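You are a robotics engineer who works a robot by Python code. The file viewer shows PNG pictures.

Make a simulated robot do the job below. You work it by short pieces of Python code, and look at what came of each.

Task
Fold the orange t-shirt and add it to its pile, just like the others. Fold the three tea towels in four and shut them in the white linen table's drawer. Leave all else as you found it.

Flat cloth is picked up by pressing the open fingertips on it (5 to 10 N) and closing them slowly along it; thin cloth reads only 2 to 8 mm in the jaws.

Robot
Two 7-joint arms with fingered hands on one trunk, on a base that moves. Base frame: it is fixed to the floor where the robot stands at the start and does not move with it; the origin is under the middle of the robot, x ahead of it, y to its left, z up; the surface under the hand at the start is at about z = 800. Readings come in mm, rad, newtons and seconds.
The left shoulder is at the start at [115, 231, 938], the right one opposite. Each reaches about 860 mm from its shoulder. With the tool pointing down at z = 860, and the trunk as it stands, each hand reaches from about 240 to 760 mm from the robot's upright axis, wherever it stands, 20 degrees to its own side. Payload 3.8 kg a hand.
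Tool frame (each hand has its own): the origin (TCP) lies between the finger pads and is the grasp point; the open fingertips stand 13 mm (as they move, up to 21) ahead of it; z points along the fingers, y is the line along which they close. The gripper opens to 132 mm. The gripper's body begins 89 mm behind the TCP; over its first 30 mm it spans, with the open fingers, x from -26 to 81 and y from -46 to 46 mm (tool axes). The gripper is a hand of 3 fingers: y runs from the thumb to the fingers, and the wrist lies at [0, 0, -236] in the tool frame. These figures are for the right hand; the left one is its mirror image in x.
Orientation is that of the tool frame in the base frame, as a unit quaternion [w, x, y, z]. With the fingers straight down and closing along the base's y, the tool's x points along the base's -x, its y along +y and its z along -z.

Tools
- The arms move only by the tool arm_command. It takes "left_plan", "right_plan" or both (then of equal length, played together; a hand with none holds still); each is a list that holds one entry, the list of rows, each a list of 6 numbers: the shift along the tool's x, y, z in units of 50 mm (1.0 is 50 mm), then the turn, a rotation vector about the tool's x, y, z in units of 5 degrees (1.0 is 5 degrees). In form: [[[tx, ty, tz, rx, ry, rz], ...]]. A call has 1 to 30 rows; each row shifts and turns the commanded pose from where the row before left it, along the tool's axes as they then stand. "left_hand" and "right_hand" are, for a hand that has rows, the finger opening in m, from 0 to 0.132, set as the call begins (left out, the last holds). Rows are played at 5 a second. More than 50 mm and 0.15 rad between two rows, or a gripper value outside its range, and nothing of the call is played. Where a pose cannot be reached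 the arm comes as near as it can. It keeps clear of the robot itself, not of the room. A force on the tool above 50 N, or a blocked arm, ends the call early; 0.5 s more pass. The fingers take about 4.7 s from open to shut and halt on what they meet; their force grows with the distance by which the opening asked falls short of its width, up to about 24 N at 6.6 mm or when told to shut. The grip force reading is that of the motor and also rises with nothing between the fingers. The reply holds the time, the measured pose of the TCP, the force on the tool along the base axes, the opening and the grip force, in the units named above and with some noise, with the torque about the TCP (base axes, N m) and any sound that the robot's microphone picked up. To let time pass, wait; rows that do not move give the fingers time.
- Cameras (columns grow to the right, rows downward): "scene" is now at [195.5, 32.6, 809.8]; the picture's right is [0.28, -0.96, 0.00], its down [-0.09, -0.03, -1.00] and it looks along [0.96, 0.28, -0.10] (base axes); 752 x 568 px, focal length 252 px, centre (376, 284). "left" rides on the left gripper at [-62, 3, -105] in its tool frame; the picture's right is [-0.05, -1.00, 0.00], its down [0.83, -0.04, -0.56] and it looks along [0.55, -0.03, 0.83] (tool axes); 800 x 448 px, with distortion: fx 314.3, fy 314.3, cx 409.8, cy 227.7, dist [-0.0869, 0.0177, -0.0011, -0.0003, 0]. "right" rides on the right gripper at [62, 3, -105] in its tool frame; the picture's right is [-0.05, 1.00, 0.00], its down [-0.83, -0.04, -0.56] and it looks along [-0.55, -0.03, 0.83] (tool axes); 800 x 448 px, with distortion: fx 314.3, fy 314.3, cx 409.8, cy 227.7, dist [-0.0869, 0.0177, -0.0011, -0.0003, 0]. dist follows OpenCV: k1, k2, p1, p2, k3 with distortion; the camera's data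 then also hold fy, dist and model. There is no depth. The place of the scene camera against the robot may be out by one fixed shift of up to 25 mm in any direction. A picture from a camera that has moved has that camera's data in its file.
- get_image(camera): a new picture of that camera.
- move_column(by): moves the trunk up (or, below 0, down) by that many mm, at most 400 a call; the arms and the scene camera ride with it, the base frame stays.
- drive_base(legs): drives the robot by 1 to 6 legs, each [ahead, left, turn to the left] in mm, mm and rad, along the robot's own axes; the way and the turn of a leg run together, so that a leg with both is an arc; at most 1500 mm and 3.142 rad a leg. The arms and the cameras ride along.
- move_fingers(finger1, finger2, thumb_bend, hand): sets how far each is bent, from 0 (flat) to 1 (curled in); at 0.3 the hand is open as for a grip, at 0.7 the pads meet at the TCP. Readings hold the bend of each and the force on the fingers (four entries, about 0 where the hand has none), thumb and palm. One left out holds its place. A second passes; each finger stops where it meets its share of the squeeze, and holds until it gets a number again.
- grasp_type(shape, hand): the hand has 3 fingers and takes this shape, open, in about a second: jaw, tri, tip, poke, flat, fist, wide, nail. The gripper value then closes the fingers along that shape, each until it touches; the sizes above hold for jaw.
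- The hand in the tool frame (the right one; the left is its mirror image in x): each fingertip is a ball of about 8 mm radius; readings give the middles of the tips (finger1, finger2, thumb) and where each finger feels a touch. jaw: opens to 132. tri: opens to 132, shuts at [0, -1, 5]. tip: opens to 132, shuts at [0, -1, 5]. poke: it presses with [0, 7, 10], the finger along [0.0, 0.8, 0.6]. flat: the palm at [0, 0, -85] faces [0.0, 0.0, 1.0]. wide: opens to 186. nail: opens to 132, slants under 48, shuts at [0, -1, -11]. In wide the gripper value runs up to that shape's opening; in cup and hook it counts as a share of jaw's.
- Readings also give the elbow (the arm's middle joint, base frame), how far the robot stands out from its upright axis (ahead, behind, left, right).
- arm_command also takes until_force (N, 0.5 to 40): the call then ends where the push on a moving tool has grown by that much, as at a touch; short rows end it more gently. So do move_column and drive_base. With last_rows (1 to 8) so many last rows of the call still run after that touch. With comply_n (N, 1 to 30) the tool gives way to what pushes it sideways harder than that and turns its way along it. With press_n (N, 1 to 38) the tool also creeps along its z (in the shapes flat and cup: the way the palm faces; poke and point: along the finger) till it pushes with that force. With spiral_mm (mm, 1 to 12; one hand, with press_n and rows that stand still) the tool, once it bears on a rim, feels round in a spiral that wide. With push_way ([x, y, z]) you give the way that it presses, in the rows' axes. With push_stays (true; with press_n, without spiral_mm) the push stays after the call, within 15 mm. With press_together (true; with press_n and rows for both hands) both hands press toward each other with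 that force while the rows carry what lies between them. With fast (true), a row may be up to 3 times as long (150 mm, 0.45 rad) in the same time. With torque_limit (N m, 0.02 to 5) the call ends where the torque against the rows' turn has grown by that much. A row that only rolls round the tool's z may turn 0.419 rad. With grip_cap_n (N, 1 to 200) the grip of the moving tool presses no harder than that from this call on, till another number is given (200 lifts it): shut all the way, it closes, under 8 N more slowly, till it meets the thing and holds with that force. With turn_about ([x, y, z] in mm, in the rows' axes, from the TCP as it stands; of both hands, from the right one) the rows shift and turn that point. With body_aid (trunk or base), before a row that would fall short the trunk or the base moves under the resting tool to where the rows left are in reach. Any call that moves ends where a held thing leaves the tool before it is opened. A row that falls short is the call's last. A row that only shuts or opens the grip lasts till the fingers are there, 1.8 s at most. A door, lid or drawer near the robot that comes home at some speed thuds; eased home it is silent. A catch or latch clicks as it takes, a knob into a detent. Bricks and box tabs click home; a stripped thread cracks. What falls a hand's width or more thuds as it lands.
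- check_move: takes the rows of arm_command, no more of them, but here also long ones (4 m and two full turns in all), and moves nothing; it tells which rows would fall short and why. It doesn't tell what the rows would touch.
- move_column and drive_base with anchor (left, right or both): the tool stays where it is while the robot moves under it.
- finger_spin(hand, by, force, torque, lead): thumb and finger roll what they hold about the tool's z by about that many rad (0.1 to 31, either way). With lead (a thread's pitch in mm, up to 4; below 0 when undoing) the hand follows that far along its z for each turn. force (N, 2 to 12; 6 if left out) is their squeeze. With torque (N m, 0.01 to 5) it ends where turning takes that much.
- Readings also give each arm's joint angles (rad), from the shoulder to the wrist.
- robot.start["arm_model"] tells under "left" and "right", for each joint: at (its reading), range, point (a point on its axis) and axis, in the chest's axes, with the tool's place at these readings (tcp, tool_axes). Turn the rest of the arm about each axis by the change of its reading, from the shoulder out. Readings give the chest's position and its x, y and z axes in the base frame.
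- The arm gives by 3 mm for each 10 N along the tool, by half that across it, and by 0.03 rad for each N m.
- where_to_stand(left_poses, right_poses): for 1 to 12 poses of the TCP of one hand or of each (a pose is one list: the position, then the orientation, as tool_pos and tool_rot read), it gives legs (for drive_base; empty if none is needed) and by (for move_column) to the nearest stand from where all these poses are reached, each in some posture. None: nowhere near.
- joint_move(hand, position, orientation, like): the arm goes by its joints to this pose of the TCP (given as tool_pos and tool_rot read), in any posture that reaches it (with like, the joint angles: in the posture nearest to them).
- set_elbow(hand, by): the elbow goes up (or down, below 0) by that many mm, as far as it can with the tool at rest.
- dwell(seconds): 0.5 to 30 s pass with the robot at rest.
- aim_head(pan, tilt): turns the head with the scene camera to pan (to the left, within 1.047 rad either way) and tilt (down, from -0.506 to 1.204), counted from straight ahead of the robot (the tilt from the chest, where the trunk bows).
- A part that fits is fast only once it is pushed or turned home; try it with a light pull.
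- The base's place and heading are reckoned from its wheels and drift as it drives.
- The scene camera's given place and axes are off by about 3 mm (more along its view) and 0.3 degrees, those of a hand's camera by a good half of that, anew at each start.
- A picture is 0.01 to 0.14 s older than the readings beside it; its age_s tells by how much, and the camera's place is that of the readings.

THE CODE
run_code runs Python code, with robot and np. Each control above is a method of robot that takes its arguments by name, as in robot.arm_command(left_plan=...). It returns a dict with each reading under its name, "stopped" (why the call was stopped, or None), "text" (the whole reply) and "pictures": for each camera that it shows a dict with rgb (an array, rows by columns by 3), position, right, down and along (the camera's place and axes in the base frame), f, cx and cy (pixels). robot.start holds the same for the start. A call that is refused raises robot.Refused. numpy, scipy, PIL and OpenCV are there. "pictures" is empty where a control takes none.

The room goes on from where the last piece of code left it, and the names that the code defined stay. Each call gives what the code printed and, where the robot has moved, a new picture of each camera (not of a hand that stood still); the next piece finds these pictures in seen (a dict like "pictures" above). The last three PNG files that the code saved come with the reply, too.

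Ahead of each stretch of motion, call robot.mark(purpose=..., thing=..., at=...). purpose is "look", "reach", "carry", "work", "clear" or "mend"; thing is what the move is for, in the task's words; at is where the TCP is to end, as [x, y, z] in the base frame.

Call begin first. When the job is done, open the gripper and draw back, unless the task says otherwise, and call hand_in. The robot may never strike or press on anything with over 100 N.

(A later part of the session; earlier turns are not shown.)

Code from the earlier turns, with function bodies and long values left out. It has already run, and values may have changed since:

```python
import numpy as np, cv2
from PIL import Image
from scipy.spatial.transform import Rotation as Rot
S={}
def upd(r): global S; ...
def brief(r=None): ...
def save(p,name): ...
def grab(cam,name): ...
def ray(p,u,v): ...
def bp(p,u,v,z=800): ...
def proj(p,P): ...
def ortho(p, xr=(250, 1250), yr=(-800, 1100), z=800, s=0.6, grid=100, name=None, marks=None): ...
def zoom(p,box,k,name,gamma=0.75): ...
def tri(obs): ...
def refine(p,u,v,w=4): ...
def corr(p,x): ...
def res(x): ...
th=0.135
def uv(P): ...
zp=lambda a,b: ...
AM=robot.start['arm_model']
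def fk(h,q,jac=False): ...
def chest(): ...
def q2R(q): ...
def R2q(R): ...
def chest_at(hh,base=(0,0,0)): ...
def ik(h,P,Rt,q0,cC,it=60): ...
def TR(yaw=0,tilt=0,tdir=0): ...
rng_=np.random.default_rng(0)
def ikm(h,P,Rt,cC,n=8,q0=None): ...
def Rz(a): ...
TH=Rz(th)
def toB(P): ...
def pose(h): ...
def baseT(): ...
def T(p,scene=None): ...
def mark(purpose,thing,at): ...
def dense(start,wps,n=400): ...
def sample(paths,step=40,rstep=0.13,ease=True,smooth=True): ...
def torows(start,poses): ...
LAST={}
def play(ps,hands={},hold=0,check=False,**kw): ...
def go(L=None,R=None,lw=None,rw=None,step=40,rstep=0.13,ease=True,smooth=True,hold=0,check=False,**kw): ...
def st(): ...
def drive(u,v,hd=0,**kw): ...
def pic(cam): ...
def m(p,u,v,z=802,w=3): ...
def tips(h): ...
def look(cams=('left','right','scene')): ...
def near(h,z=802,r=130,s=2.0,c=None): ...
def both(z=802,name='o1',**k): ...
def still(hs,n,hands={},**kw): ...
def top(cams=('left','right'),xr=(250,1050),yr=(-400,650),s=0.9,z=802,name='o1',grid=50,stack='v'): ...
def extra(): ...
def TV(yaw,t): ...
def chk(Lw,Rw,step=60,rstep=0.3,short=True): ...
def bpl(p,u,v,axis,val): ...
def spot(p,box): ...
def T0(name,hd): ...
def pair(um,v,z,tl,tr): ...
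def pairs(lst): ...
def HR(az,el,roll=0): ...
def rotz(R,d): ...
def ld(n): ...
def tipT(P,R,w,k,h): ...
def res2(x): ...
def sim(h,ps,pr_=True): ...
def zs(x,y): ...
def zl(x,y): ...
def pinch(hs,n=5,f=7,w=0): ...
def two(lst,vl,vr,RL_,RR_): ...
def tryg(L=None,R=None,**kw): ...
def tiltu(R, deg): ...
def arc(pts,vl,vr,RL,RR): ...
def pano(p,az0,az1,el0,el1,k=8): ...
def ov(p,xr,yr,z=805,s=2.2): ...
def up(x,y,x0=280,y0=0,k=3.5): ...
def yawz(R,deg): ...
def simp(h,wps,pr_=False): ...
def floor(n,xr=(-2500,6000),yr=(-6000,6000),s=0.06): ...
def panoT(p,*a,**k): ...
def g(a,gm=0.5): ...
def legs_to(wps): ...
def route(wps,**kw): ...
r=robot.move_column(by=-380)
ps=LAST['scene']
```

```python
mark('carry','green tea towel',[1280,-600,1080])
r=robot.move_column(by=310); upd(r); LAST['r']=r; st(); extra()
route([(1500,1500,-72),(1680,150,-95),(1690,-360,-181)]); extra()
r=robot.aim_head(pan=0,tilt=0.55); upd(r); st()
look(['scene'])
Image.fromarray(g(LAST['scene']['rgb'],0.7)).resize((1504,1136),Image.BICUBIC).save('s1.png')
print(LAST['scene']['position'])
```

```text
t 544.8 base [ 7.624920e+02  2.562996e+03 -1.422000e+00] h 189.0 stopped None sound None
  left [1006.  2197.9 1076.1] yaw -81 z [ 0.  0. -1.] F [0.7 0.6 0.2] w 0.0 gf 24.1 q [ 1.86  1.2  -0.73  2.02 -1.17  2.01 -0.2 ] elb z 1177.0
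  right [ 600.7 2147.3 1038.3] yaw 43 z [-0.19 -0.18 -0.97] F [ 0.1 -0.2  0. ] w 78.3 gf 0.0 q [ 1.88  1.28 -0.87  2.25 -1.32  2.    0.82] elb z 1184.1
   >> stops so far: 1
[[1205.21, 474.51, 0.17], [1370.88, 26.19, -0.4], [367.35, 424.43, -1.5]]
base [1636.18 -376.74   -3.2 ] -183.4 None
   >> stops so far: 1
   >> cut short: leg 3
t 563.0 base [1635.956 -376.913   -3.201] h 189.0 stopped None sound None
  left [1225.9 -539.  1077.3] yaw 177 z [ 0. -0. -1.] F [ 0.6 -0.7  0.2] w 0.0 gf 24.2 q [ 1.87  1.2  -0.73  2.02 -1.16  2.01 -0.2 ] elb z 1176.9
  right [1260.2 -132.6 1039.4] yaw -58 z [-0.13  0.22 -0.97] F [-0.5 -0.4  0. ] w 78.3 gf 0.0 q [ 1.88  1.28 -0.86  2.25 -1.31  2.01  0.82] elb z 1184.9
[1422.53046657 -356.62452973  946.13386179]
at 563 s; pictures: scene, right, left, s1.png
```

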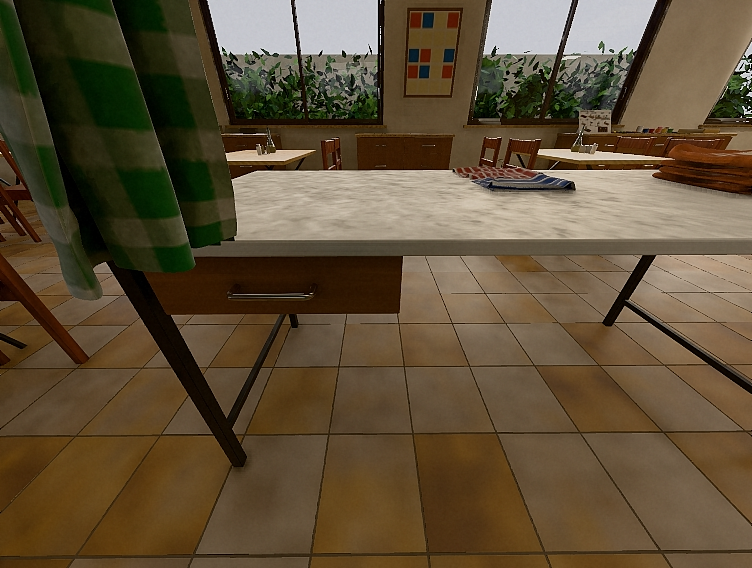

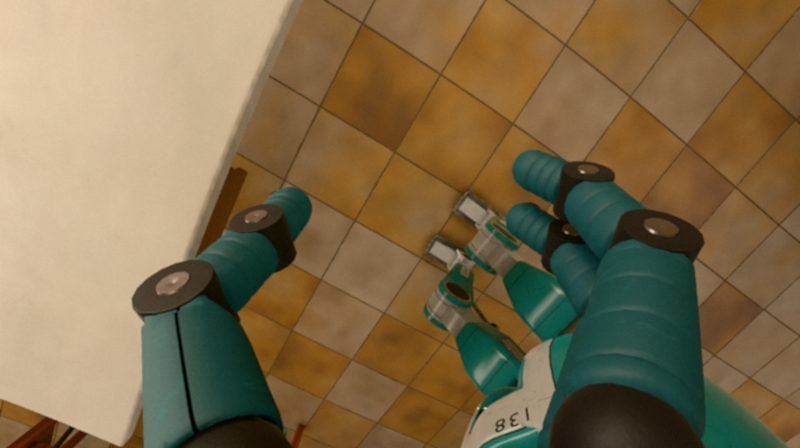

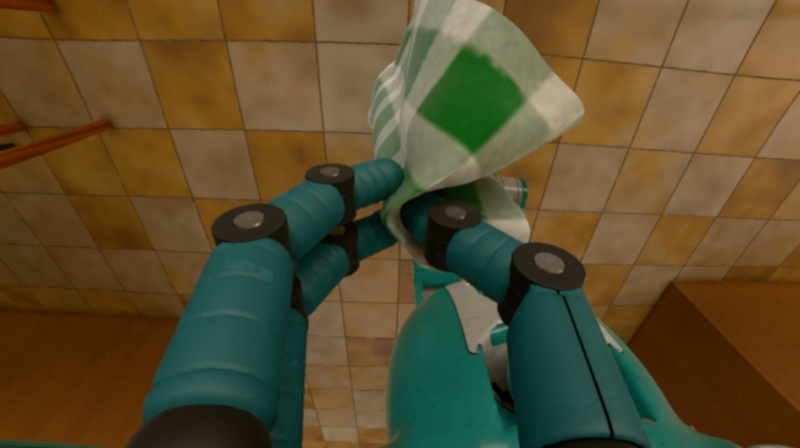

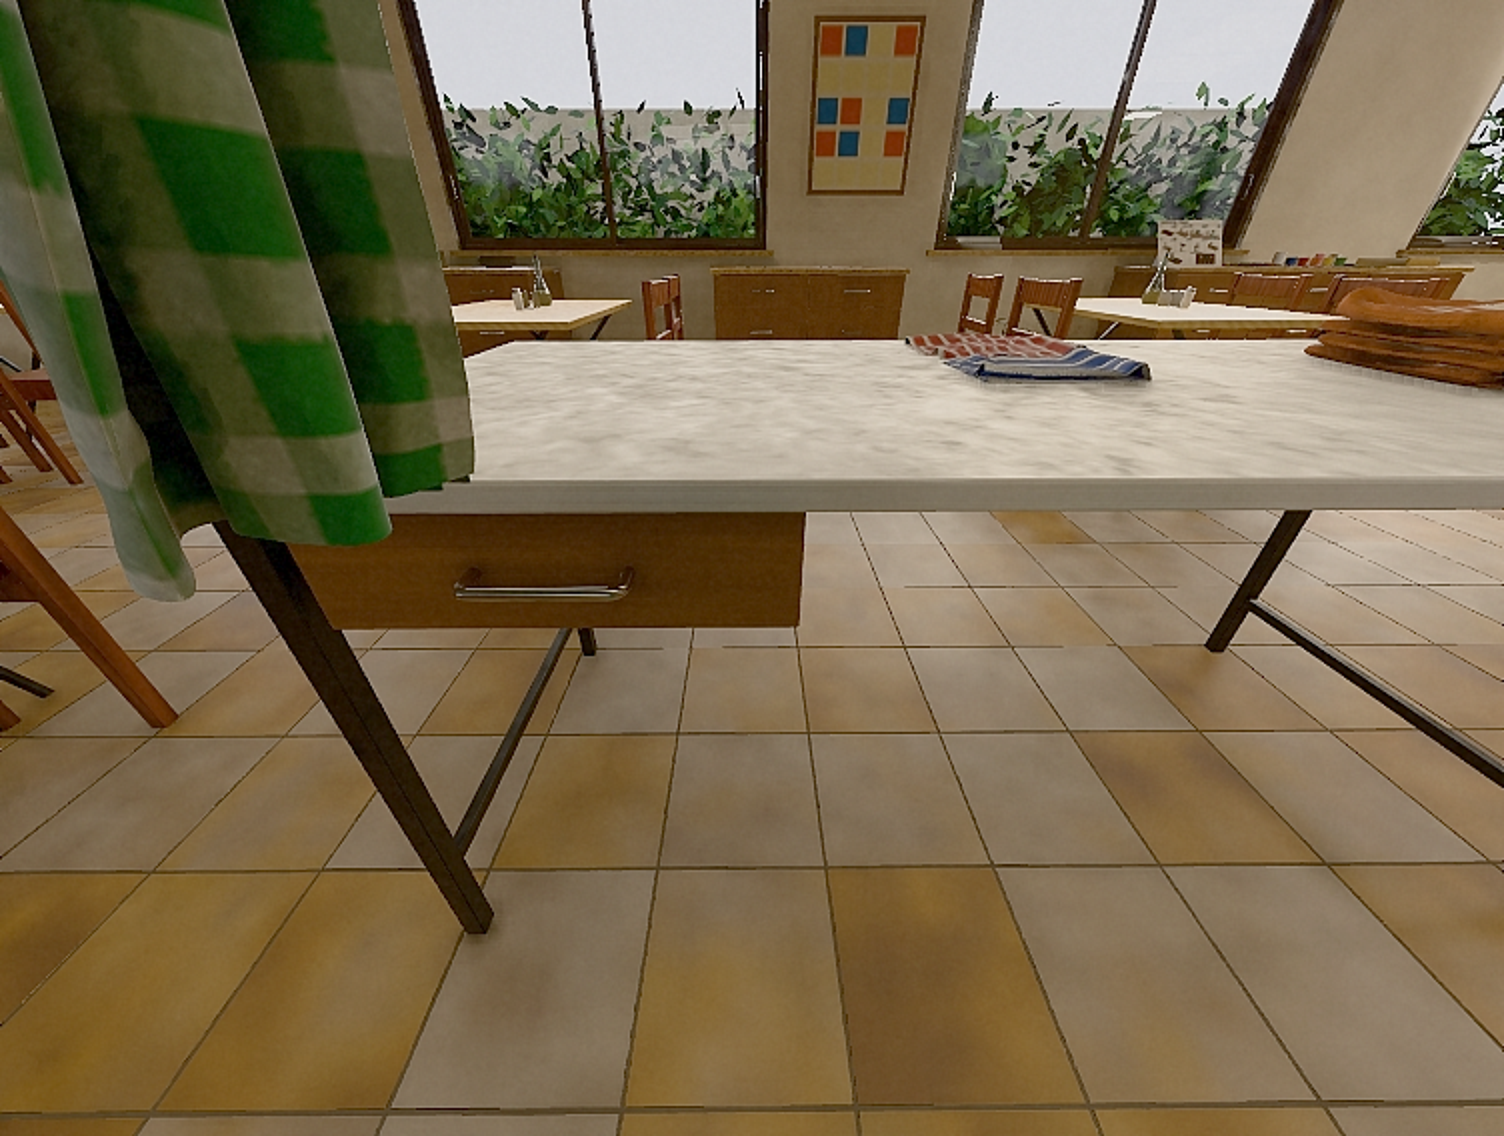

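```python
print(th,TH)
ps=LAST['scene']
E=[bp(ps,x,y,800) for x,y in((240,239.7),(500,239.5),(750,239.3))]; print(np.round(E))
F=[bp(ps,x,y,800) for x,y in((260,170.5),(450,170),(640,169.5))]; print(np.round(F))
zoom(ps,(100,220,440,330),4,'z1',gamma=0.55);
```

```text
0.135 [[ 0.99090133 -0.13459031  0.        ]
 [ 0.13459031  0.99090133  0.        ]
 [ 0.          0.          1.        ]]
[[1052. -544.  800.]
 [1070. -148.  800.]
 [1088.  237.  800.]]
[[ 334. -752.  800.]
 [ 351.   -6.  800.]
 [ 369.  769.  800.]]
at 563 s; pictures: z1.png
```

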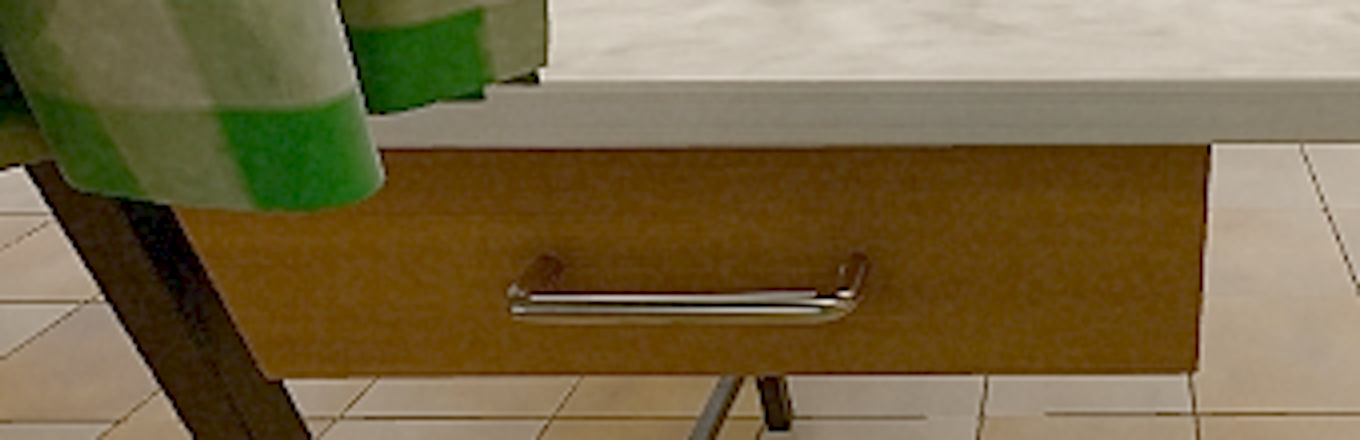

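```python
th_old,TH_old=th,TH.copy()
Pe=TH_old@np.array([1056.,-505.,0])   # point of the edge above the handle
th=0.135+np.radians(176.7); TH=Rz(th); O=Pe-TH@np.array([372.,0,0])
_T0=T
def T(p,scene=None):
    q=_T0(p,scene); q['position']=q['position']-TH.T@O; return q
def pose(h): return TH.T@(np.array(S[h+'_tool_pos'])-O),TH.T@q2R(S[h+'_tool_rot'])
def baseT():
    b=S['robot x, y, heading']; p=TH.T@(np.array([b[0],b[1],0])-O); return np.array([p[0],p[1],(b[2]-th+np.pi)%(2*np.pi)-np.pi])
def toB(P): return TH@np.array(P,float)+O
look(); ps,pr,pl=LAST['scene'],LAST['right'],LAST['left']; st()
print('edge',[bp(ps,x,y,800).round(0).tolist() for x,y in((240,239.7),(500,239.5),(750,239.3))])
print('edge by right cam',[bp(pr,x,y,800).round(0).tolist() for x,y in((292,0),(195,250),(128,440))])
print('front bottom corner',tri([(ps,399,313),(pr,246,172)]))
for U in(385,400): print(U,[bpl(ps,*px,0,U).tolist() for px in((402.5,256),(399,313),(167,314.5),(237,287.5),(315,287))],'bar',[bpl(ps,*px,0,U-35).tolist() for px in((230,296),(311,296))])
print('leg foot',bp(ps,239,467,0).round(0),bp(ps,234,466,0).round(0))
zoom(pr,(170,140,290,280),6,'z1',gamma=0.6);
top(('scene',),xr=(350,1200),yr=(-1000,350),s=0.9,z=808,name='o1')
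```

```text
t 563.0 base [-1.99621e+02 -1.61259e+02 -2.00000e-03] h 189.0 stopped None sound None
  left [ 200.4   24.2 1077.3] yaw 0 z [-0.  0. -1.] F [-0.7  0.7  0.2] w 0.0 gf 24.2 q [ 1.87  1.2  -0.73  2.02 -1.16  2.01 -0.2 ] elb z 1176.9
  right [ 189.6 -383.5 1039.4] yaw 125 z [ 0.15 -0.21 -0.97] F [0.4 0.5 0. ] w 78.3 gf 0.0 q [ 1.88  1.28 -0.86  2.25 -1.31  2.01  0.82] elb z 1184.9
edge [[374.0, 39.0, 800.0], [378.0, -357.0, 800.0], [382.0, -742.0, 800.0]]
edge by right cam [[375.0, -449.0, 800.0], [365.0, -132.0, 800.0], [361.0, 310.0, 800.0]]
front bottom corner (array([ 397.62269867, -205.94417732,  647.62012352]), [array([-3. , -2.8]), array([ 4.4, -2.1])])
385 [[385.0, -210.0, 768.0], [385.0, -211.0, 651.0], [385.0, 226.0, 645.0], [385.0, 76.0, 706.0], [385.0, -61.0, 708.0]] bar [[350.0, 69.0, 712.0], [350.0, -62.0, 713.0]]
400 [[400.0, -212.0, 761.0], [400.0, -212.0, 639.0], [400.0, 242.0, 633.0], [400.0, 86.0, 696.0], [400.0, -57.0, 698.0]] bar [[365.0, 80.0, 702.0], [365.0, -58.0, 703.0]]
leg foot [394. 280.   0.] [397. 298.   0.]
at 565 s; pictures: z1.png, o1.png
```

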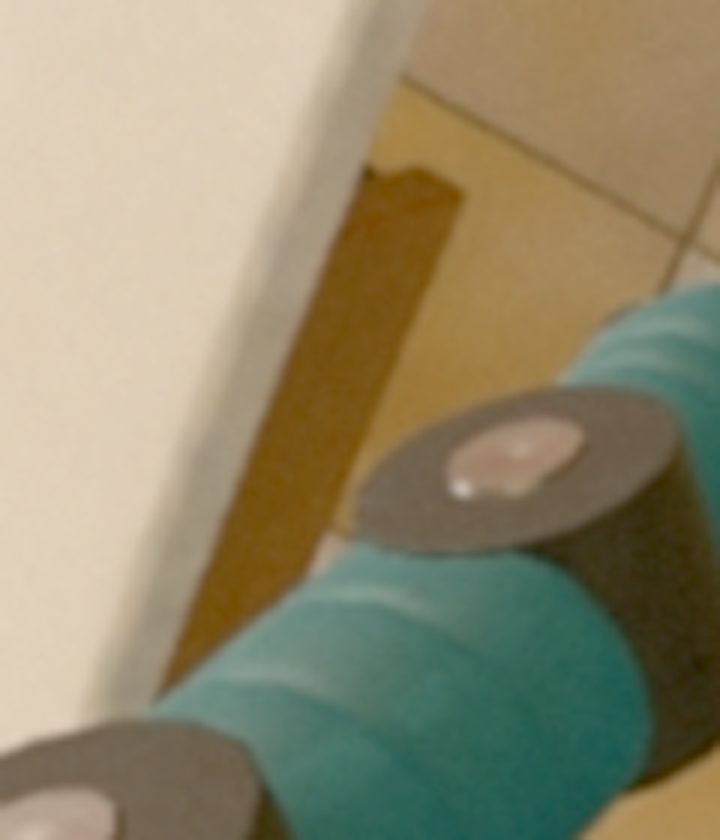

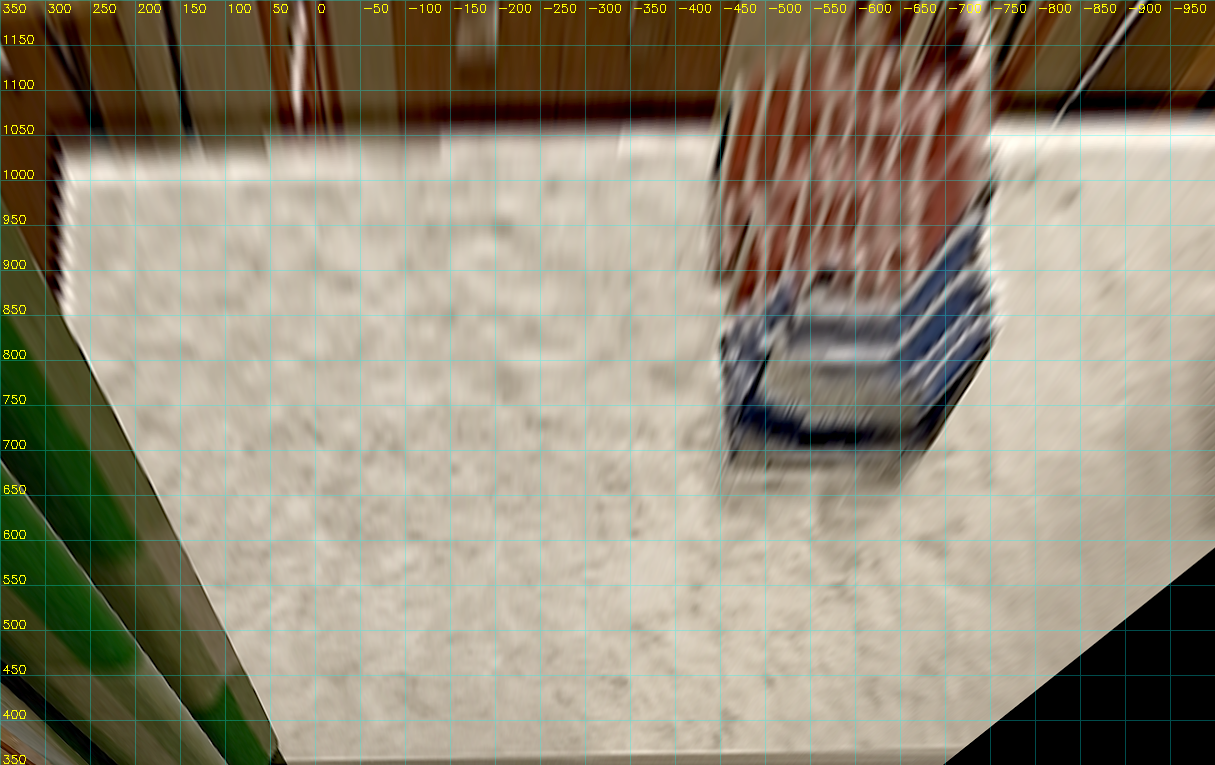

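```python
Pe=toB([368,10,0]); th+=np.radians(0.8); TH=Rz(th); O=Pe-TH@np.array([368.,10,0]); print(baseT())
def qB(R):
    x,y,z,w=Rot.from_matrix(TH@R).as_quat(); return [w,x,y,z]
def pB(P,R): return [float(a) for a in list(toB(P))+qB(R)]
for az,el in((15,-25),(25,-30)):
    RH=HR(az,el,90)
    r=robot.where_to_stand(right_poses=[pB([u,10,705],RH) for u in(365,250,150,45)]); print(az,el,r['text'])
```

```text
[-2.01957107e+02 -1.53317040e+02 -1.57741151e-02]
15 -25 legs: [[0.0, 0.0, 0.262]]
by: 0.0
25 -30 legs: [[-75.0, 150.0, 0.0]]
by: 0.0
at 565 s; pictures: scene
```

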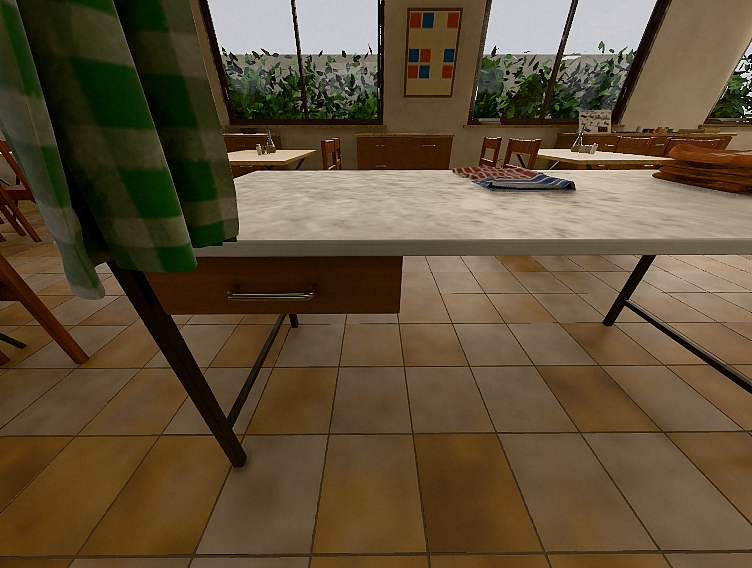

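```python
mark('reach','drawer handle',[362,10,705])
route([(-275,0,0)]); extra(); st()
RH=HR(20,-25,90)
Rw=[([190,-160,900],HR(-15,-58,45)),([255,-45,775],HR(12,-33,80)),(np.array([360,10,705.])-65*RH[:,2],RH)]
go(R=Rw+[([365,10,705],RH),([45,10,705],RH)],step=48,rstep=0.14,check=True); simp('right',Rw+[([365,10,705],RH)]); simp('right',Rw+[([365,10,705],RH),([45,10,705],RH)])
look(['scene']); ps=LAST['scene']
zoom(ps,(270,230,490,330),6,'z1',gamma=0.55);
```

```text
[[-74.25, 152.74, 0.02]]
base [-275.19   -3.51   -0.  ] -0.0 None
   >> stops so far: 1
t 567.1 base [-2.75194e+02 -3.51000e+00 -1.00000e-03] h 189.0 stopped None sound None
  left [ 122.7  186.8 1077.3] yaw 0 z [ 0.  0. -1.] F [-0.5  0.8  0.4] w 0.0 gf 24.3 q [ 1.87  1.2  -0.73  2.02 -1.16  2.01 -0.2 ] elb z 1176.9
  right [ 112.5 -221.3 1039.7] yaw 125 z [ 0.15 -0.21 -0.97] F [ 0.7  0.3 -0.9] w 78.3 gf 0.1 q [ 1.88  1.28 -0.86  2.25 -1.31  2.01  0.82] elb z 1185.1
40 rows; right hand would fall short: row 18, 19, 20, 21, 22 (row 18: joint 3, 5 at its end (1 is at the shoulder); short by 9.0 mm and 0.035 rad; another posture of the arm reaches the last pose; with body_aid the robot looks for a place from which the rows are in reach)
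right fingertips at the last pose, as now bent (base frame): [[1158.0, -348.0, 659.0], [1169.0, -369.0, 659.0], [1127.0, -376.0, 748.0]]
  maxerr 34.7 qmin [ 1.4   0.13 -2.54  1.39 -2.83  0.95  0.84] qmax [ 2.37  1.27 -0.89  2.37 -1.4   1.96  2.73] end [ 2.04  0.13 -2.54  1.39 -2.83  0.95  2.64]
  maxerr 34.8 qmin [ 1.39 -0.2  -2.54  1.39 -2.83  0.95  0.83] qmax [ 2.35  1.28 -0.88  2.37 -1.36  1.98  2.95] end [ 1.88 -0.2  -2.54  2.11 -2.83  1.97  2.95]
at 568 s; pictures: scene, right, left, z1.png
```

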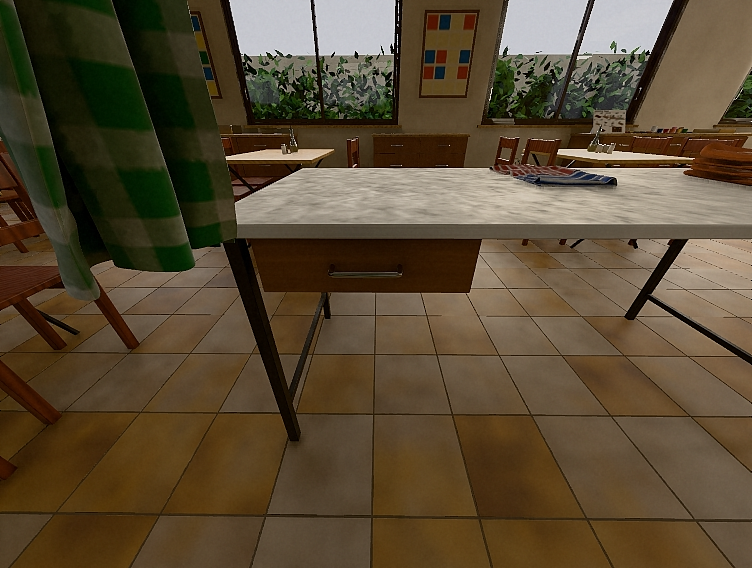

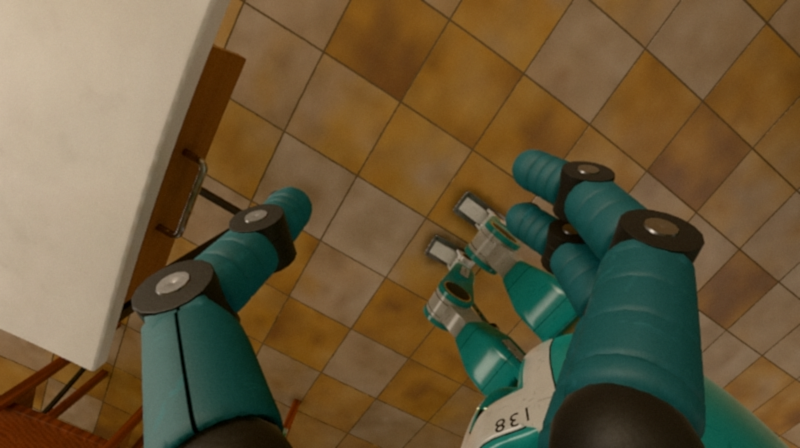

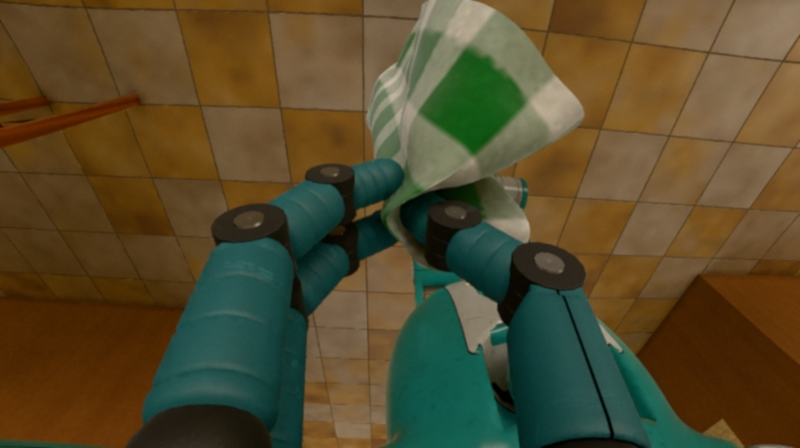

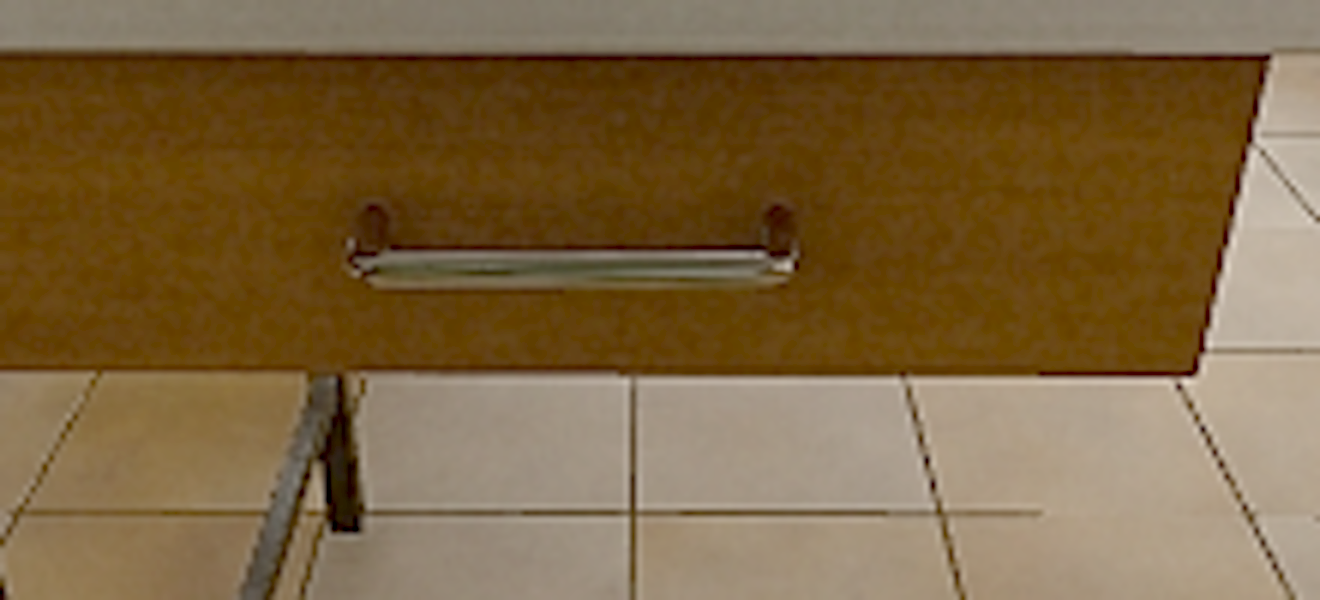

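```python
look(['right']); pr=LAST['right']
zoom(pr,(140,130,260,260),7,'z1',gamma=0.55)
for az,el,roll in((20,-25,-90),(10,-25,-90),(20,-35,-90),(30,-20,90),(35,-10,90),(25,-35,90)):
    RH=HR(az,el,roll); best=[]
    for i in range(30):
        q=np.array(S['right_joint angles'])+rng_.normal(0,1.0,7); q,e=ik('right',toB([365,10,705]),TH@RH,q,chest())
        if e<1:
            q0=q.copy(); mx=0; rg=np.array(AM['right']['range']); mg=9
            for u in range(365,30,-30):
                q,e=ik('right',toB([u,10,705]),TH@RH,q,chest()); mx=max(mx,e); mg=min(mg,(q-rg[:,0]).min(),(rg[:,1]-q).min())
            if mx<1: best.append((round(mg,2),q0.round(2).tolist(),q.round(2).tolist()))
    best.sort(reverse=True); print(az,el,roll,len(best)); [print('   ',b) for b in best[:3]]
```

```text
20 -25 -90 6
    (np.float64(0.39), [0.73, 0.04, -0.35, 1.41, -0.2, -0.58, 0.36], [-0.31, -0.01, -0.71, 2.12, -0.74, -0.43, 0.38])
    (np.float64(0.36), [1.26, 0.55, -1.36, 1.44, -0.29, -0.82, 1.64], [0.8, 0.53, -1.67, 2.15, -0.81, -1.56, 1.54])
    (np.float64(0.36), [1.23, 0.54, -1.31, 1.44, -0.29, -0.81, 1.59], [0.75, 0.53, -1.62, 2.15, -0.83, -1.52, 1.5])
10 -25 -90 5
    (np.float64(0.21), [1.27, 0.46, -1.36, 1.4, -0.27, -1.03, 1.68], [0.85, 0.4, -1.71, 2.08, -0.77, -1.8, 1.62])
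    (np.float64(0.13), [1.02, 0.34, -0.97, 1.39, 2.73, 0.92, -1.81], [0.44, 0.38, -1.37, 2.08, 2.14, 1.44, -1.81])
    (np.float64(0.09), [1.38, 0.48, -1.52, 1.4, -0.21, -1.06, 1.82], [1.01, 0.36, -1.85, 2.07, -0.64, -1.92, 1.77])
20 -35 -90 6
    (np.float64(0.29), [0.87, 0.19, -0.52, 1.44, -0.05, -0.85, 0.51], [0.02, 0.22, -0.93, 2.22, -0.71, -1.0, 0.65])
    (np.float64(0.28), [1.24, 0.53, -1.2, 1.45, 0.04, -0.85, 1.28], [0.76, 0.52, -1.52, 2.24, -0.59, -1.56, 1.37])
    (np.float64(0.11), [1.9, 0.43, -2.22, 1.45, 0.1, -0.79, 2.33], [1.66, 0.18, -2.25, 2.22, 0.03, -1.9, 2.42])
30 -20 90 19
    (np.float64(0.08), [1.78, 0.45, -2.29, 1.39, -0.45, -0.92, -0.51], [1.5, 0.26, -2.38, 2.13, -0.49, -1.93, -0.9])
    (np.float64(0.03), [1.89, 0.33, -2.51, 1.38, -0.37, -0.99, -0.31], [1.56, 0.19, -2.44, 2.12, -0.4, -1.98, -0.79])
    (np.float64(0.03), [0.71, -0.34, 0.28, 1.38, -2.61, 0.61, -1.03], [-0.43, -0.17, -0.48, 2.11, -2.51, 0.36, -1.11])
35 -10 90 18
    (np.float64(0.41), [0.74, 0.23, -0.45, 1.25, -2.13, 0.08, -0.69], [-0.2, 0.21, -0.63, 2.01, -2.45, 0.01, -0.86])
    (np.float64(0.3), [0.75, 0.24, -0.47, 1.25, -2.25, 0.07, -0.55], [-0.2, 0.21, -0.63, 2.01, -2.56, 0.01, -0.74])
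    (np.float64(0.03), [1.77, 0.33, -2.51, 1.26, -0.6, -1.12, -0.22], [1.48, 0.22, -2.5, 2.01, -0.68, -1.98, -0.85])
25 -35 90 1
    (np.float64(0.14), [2.0, 0.36, -2.42, 1.44, -0.02, -0.71, -0.54], [1.8, 0.09, -2.38, 2.24, 0.07, -1.84, -0.56])
at 570 s; pictures: z1.png
```

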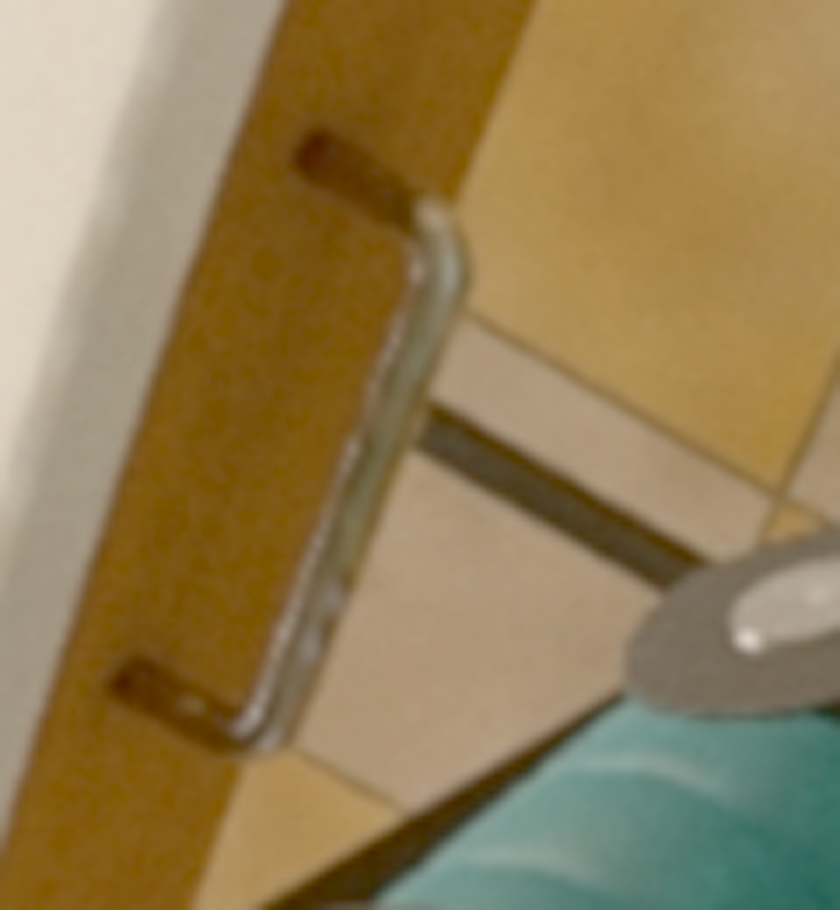

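```python
st()
```

```text
t 567.1 base [-2.75194e+02 -3.51000e+00 -1.00000e-03] h 189.0 stopped None sound None
  left [ 122.7  186.8 1077.3] yaw 0 z [ 0.  0. -1.] F [-0.5  0.8  0.4] w 0.0 gf 24.3 q [ 1.87  1.2  -0.73  2.02 -1.16  2.01 -0.2 ] elb z 1176.9
  right [ 112.5 -221.3 1039.7] yaw 125 z [ 0.15 -0.21 -0.97] F [ 0.7  0.3 -0.9] w 78.3 gf 0.1 q [ 1.88  1.28 -0.86  2.25 -1.31  2.01  0.82] elb z 1185.1
at 570 s; pictures: none, as the robot has not moved
```

```python
look()
zoom(LAST['scene'],(226,134,526,384),4,'a1',0.7)
zoom(LAST['right'],(0,0,800,448),1.5,'a2',0.7)
zoom(LAST['left'],(0,0,800,448),1.5,'a3',0.7)
for c in ('scene','left','right'): print(c,LAST[c]['position'].round(1),LAST[c]['along'].round(2))
```

```text
scene [-62.6  -7.2 946.1] [ 0.85  0.   -0.53]
left [ 184.5  189.9 1181.8] [-0.56 -0.03 -0.83]
right [ 129.5 -250.1 1156.1] [-0.16  0.28 -0.95]
at 570 s; pictures: a1.png, a2.png, a3.png
```

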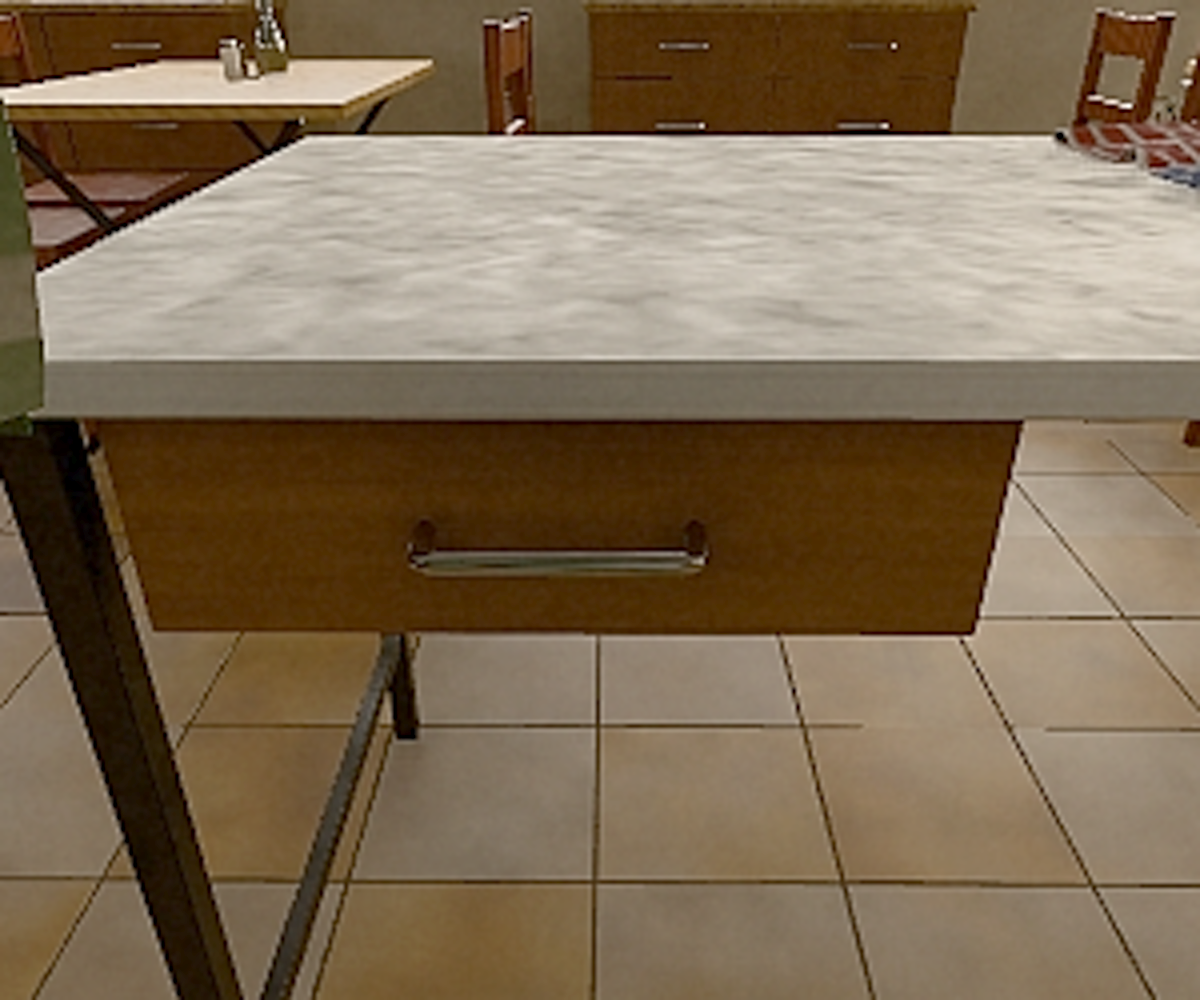

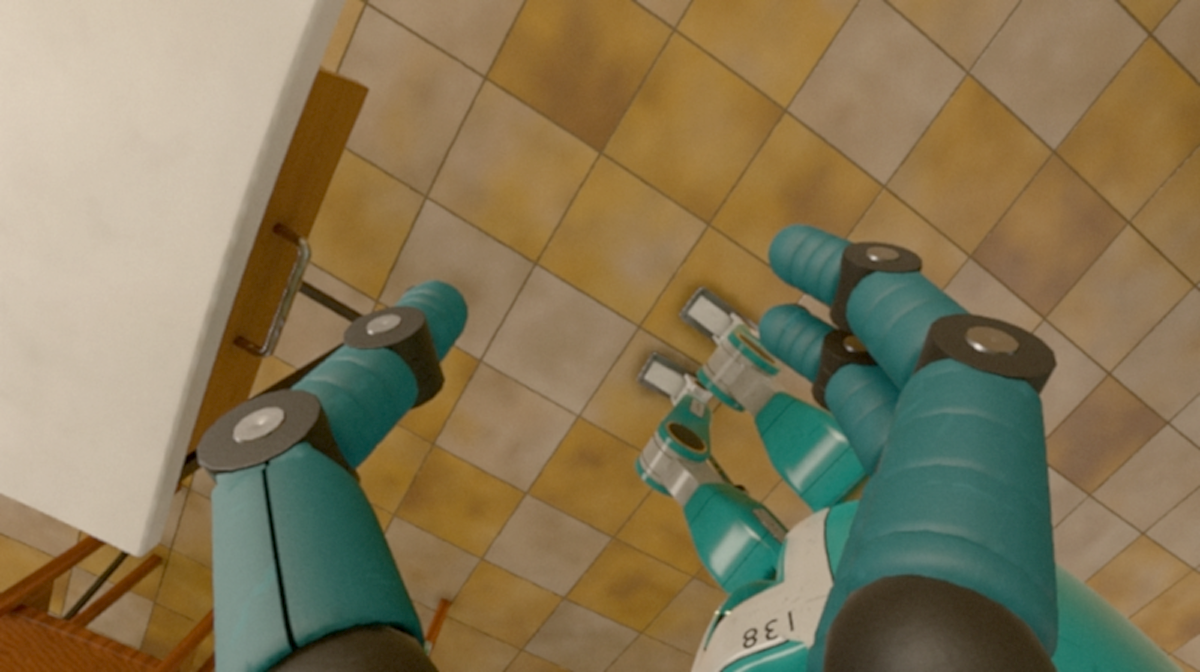

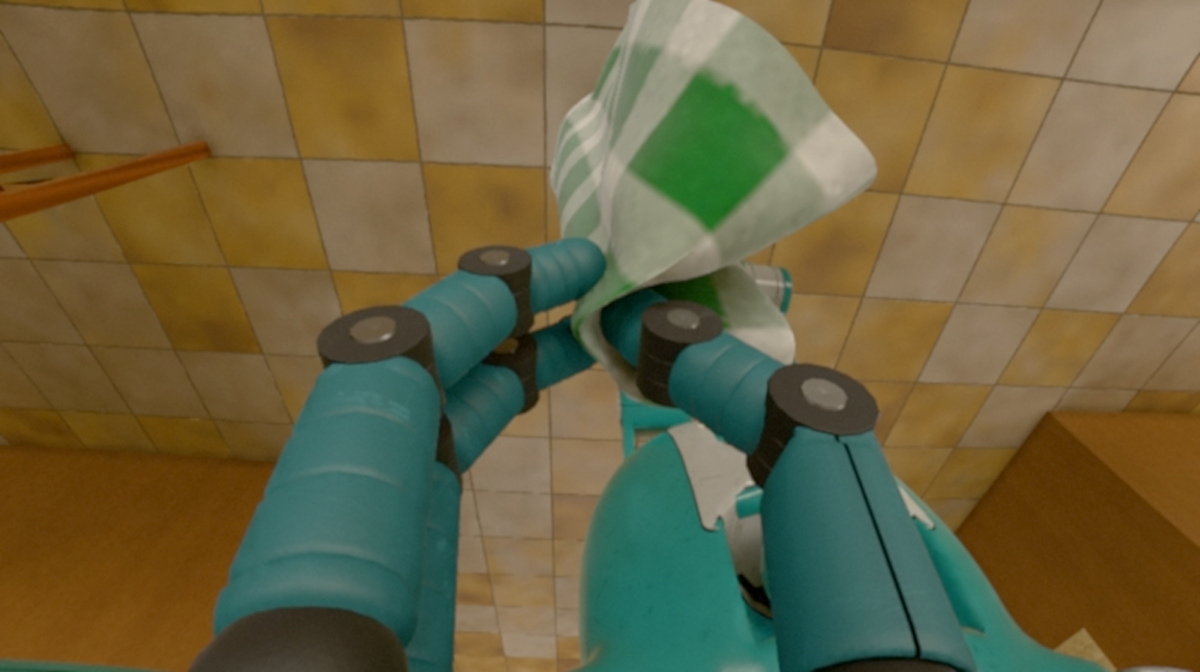

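```python
sc,rc=LAST['scene'],LAST['right']
def s_(x,y): return (sc,226+(x+0.5)/4-0.5,134+(y+0.5)/4-0.5)
def r_(x,y): return (rc,(x+0.5)/1.5-0.5,(y+0.5)/1.5-0.5)
for n,a,b in [('mountR',s_(694,528),r_(278,229)),('mountL',s_(426,528),r_(239,341)),('cornR',s_(700,560),r_(303,245)),('cornL',s_(417,560),r_(266,351)),('front botR',s_(975,634),r_(368,88))]:
    X,e=tri([a,b]); print(n,X.round(1),e)
print(bp(*s_(600,360),800), bp(*r_(280,115),800))
zoom(rc,(130,120,260,260),7,'a2',0.7);
zoom(sc,(310,245,430,300),9,'a1',0.7);
```

```text
mountR [387.6 -47.  712.7] [array([-2. , -1.9]), array([ 3.5, -1.9])]
mountL [388.4  87.8 712. ] [array([-2.1, -2. ]), array([ 3.2, -2.4])]
cornR [359.2 -46.8 711.7] [array([-2.7, -2.5]), array([ 4.5, -2.4])]
cornL [361.7  87.3 707.4] [array([-1.6, -1.5]), array([ 2.2, -1.8])]
front botR [ 391.4 -200.2  647.8] [array([-2.6, -2. ]), array([ 4.4, -1.4])]
[373.12858297  -3.99561918 800.        ] [ 367.69433598 -161.6898496   800.        ]
at 570 s; pictures: a2.png, a1.png
```

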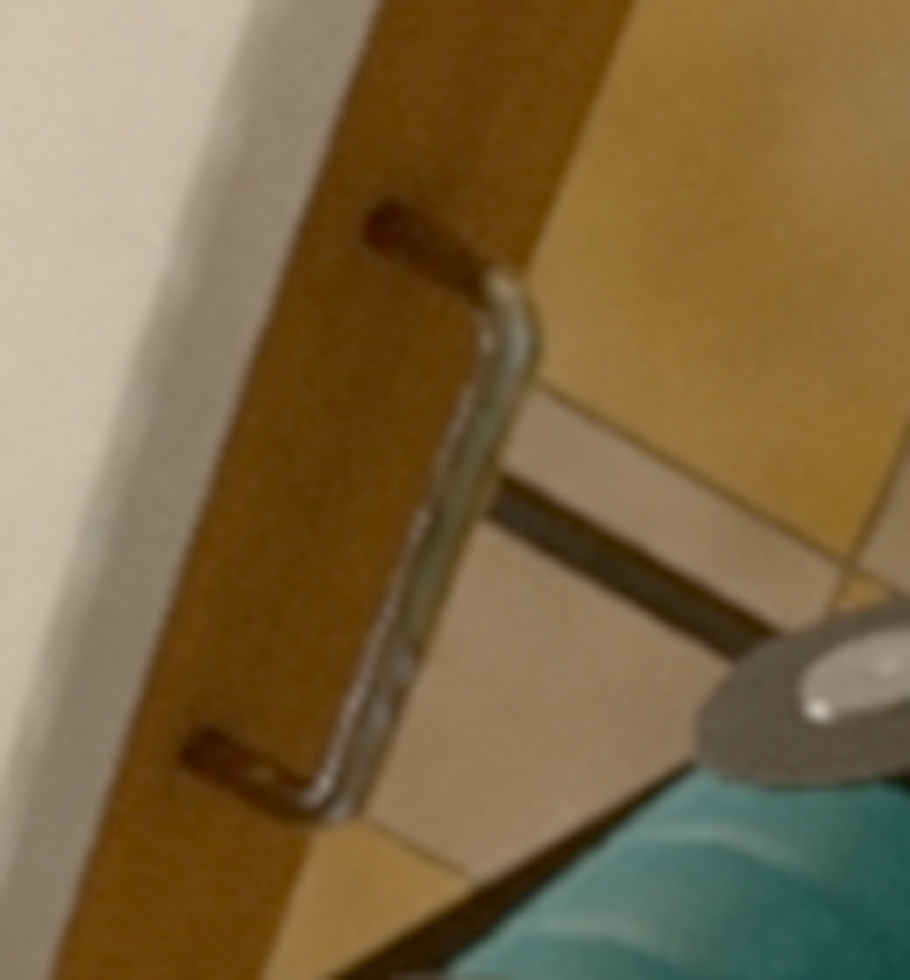

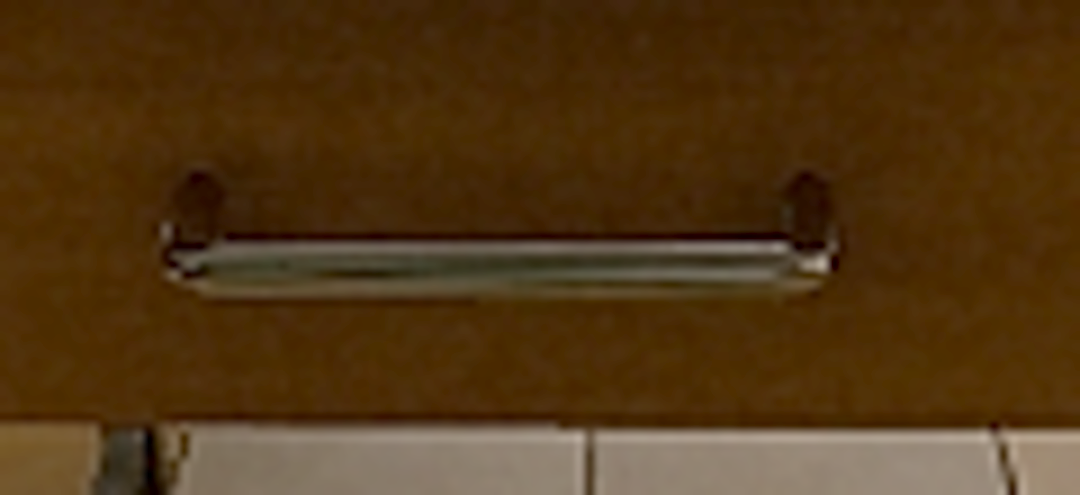

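```python
for az,el,ro,v in [(20,-25,-90,0),(20,-25,90,0),(35,-10,90,-15),(35,-25,90,-15),(35,-25,-90,-15),(45,-20,90,-25),(45,-20,-90,-25),(30,-30,-90,-15)]:
    R=HR(az,el,ro)
    r=robot.where_to_stand(right_poses=[pB((u,v,710),R) for u in (360,260,160,50)])
    print(az,el,ro,r['text'][:200])
```

```text
20 -25 -90 legs: []
by: 0.0
20 -25 90 legs: []
by: 0.0
35 -10 90 legs: []
by: -100.0
35 -25 90 legs: []
by: 0.0
35 -25 -90 legs: []
by: 0.0
45 -20 90 legs: [[75.0, 0.0, 0.0]]
by: 0.0
45 -20 -90 legs: [[75.0, 0.0, 0.0]]
by: 0.0
30 -30 -90 legs: []
by: 0.0
at 570 s; pictures: scene
```

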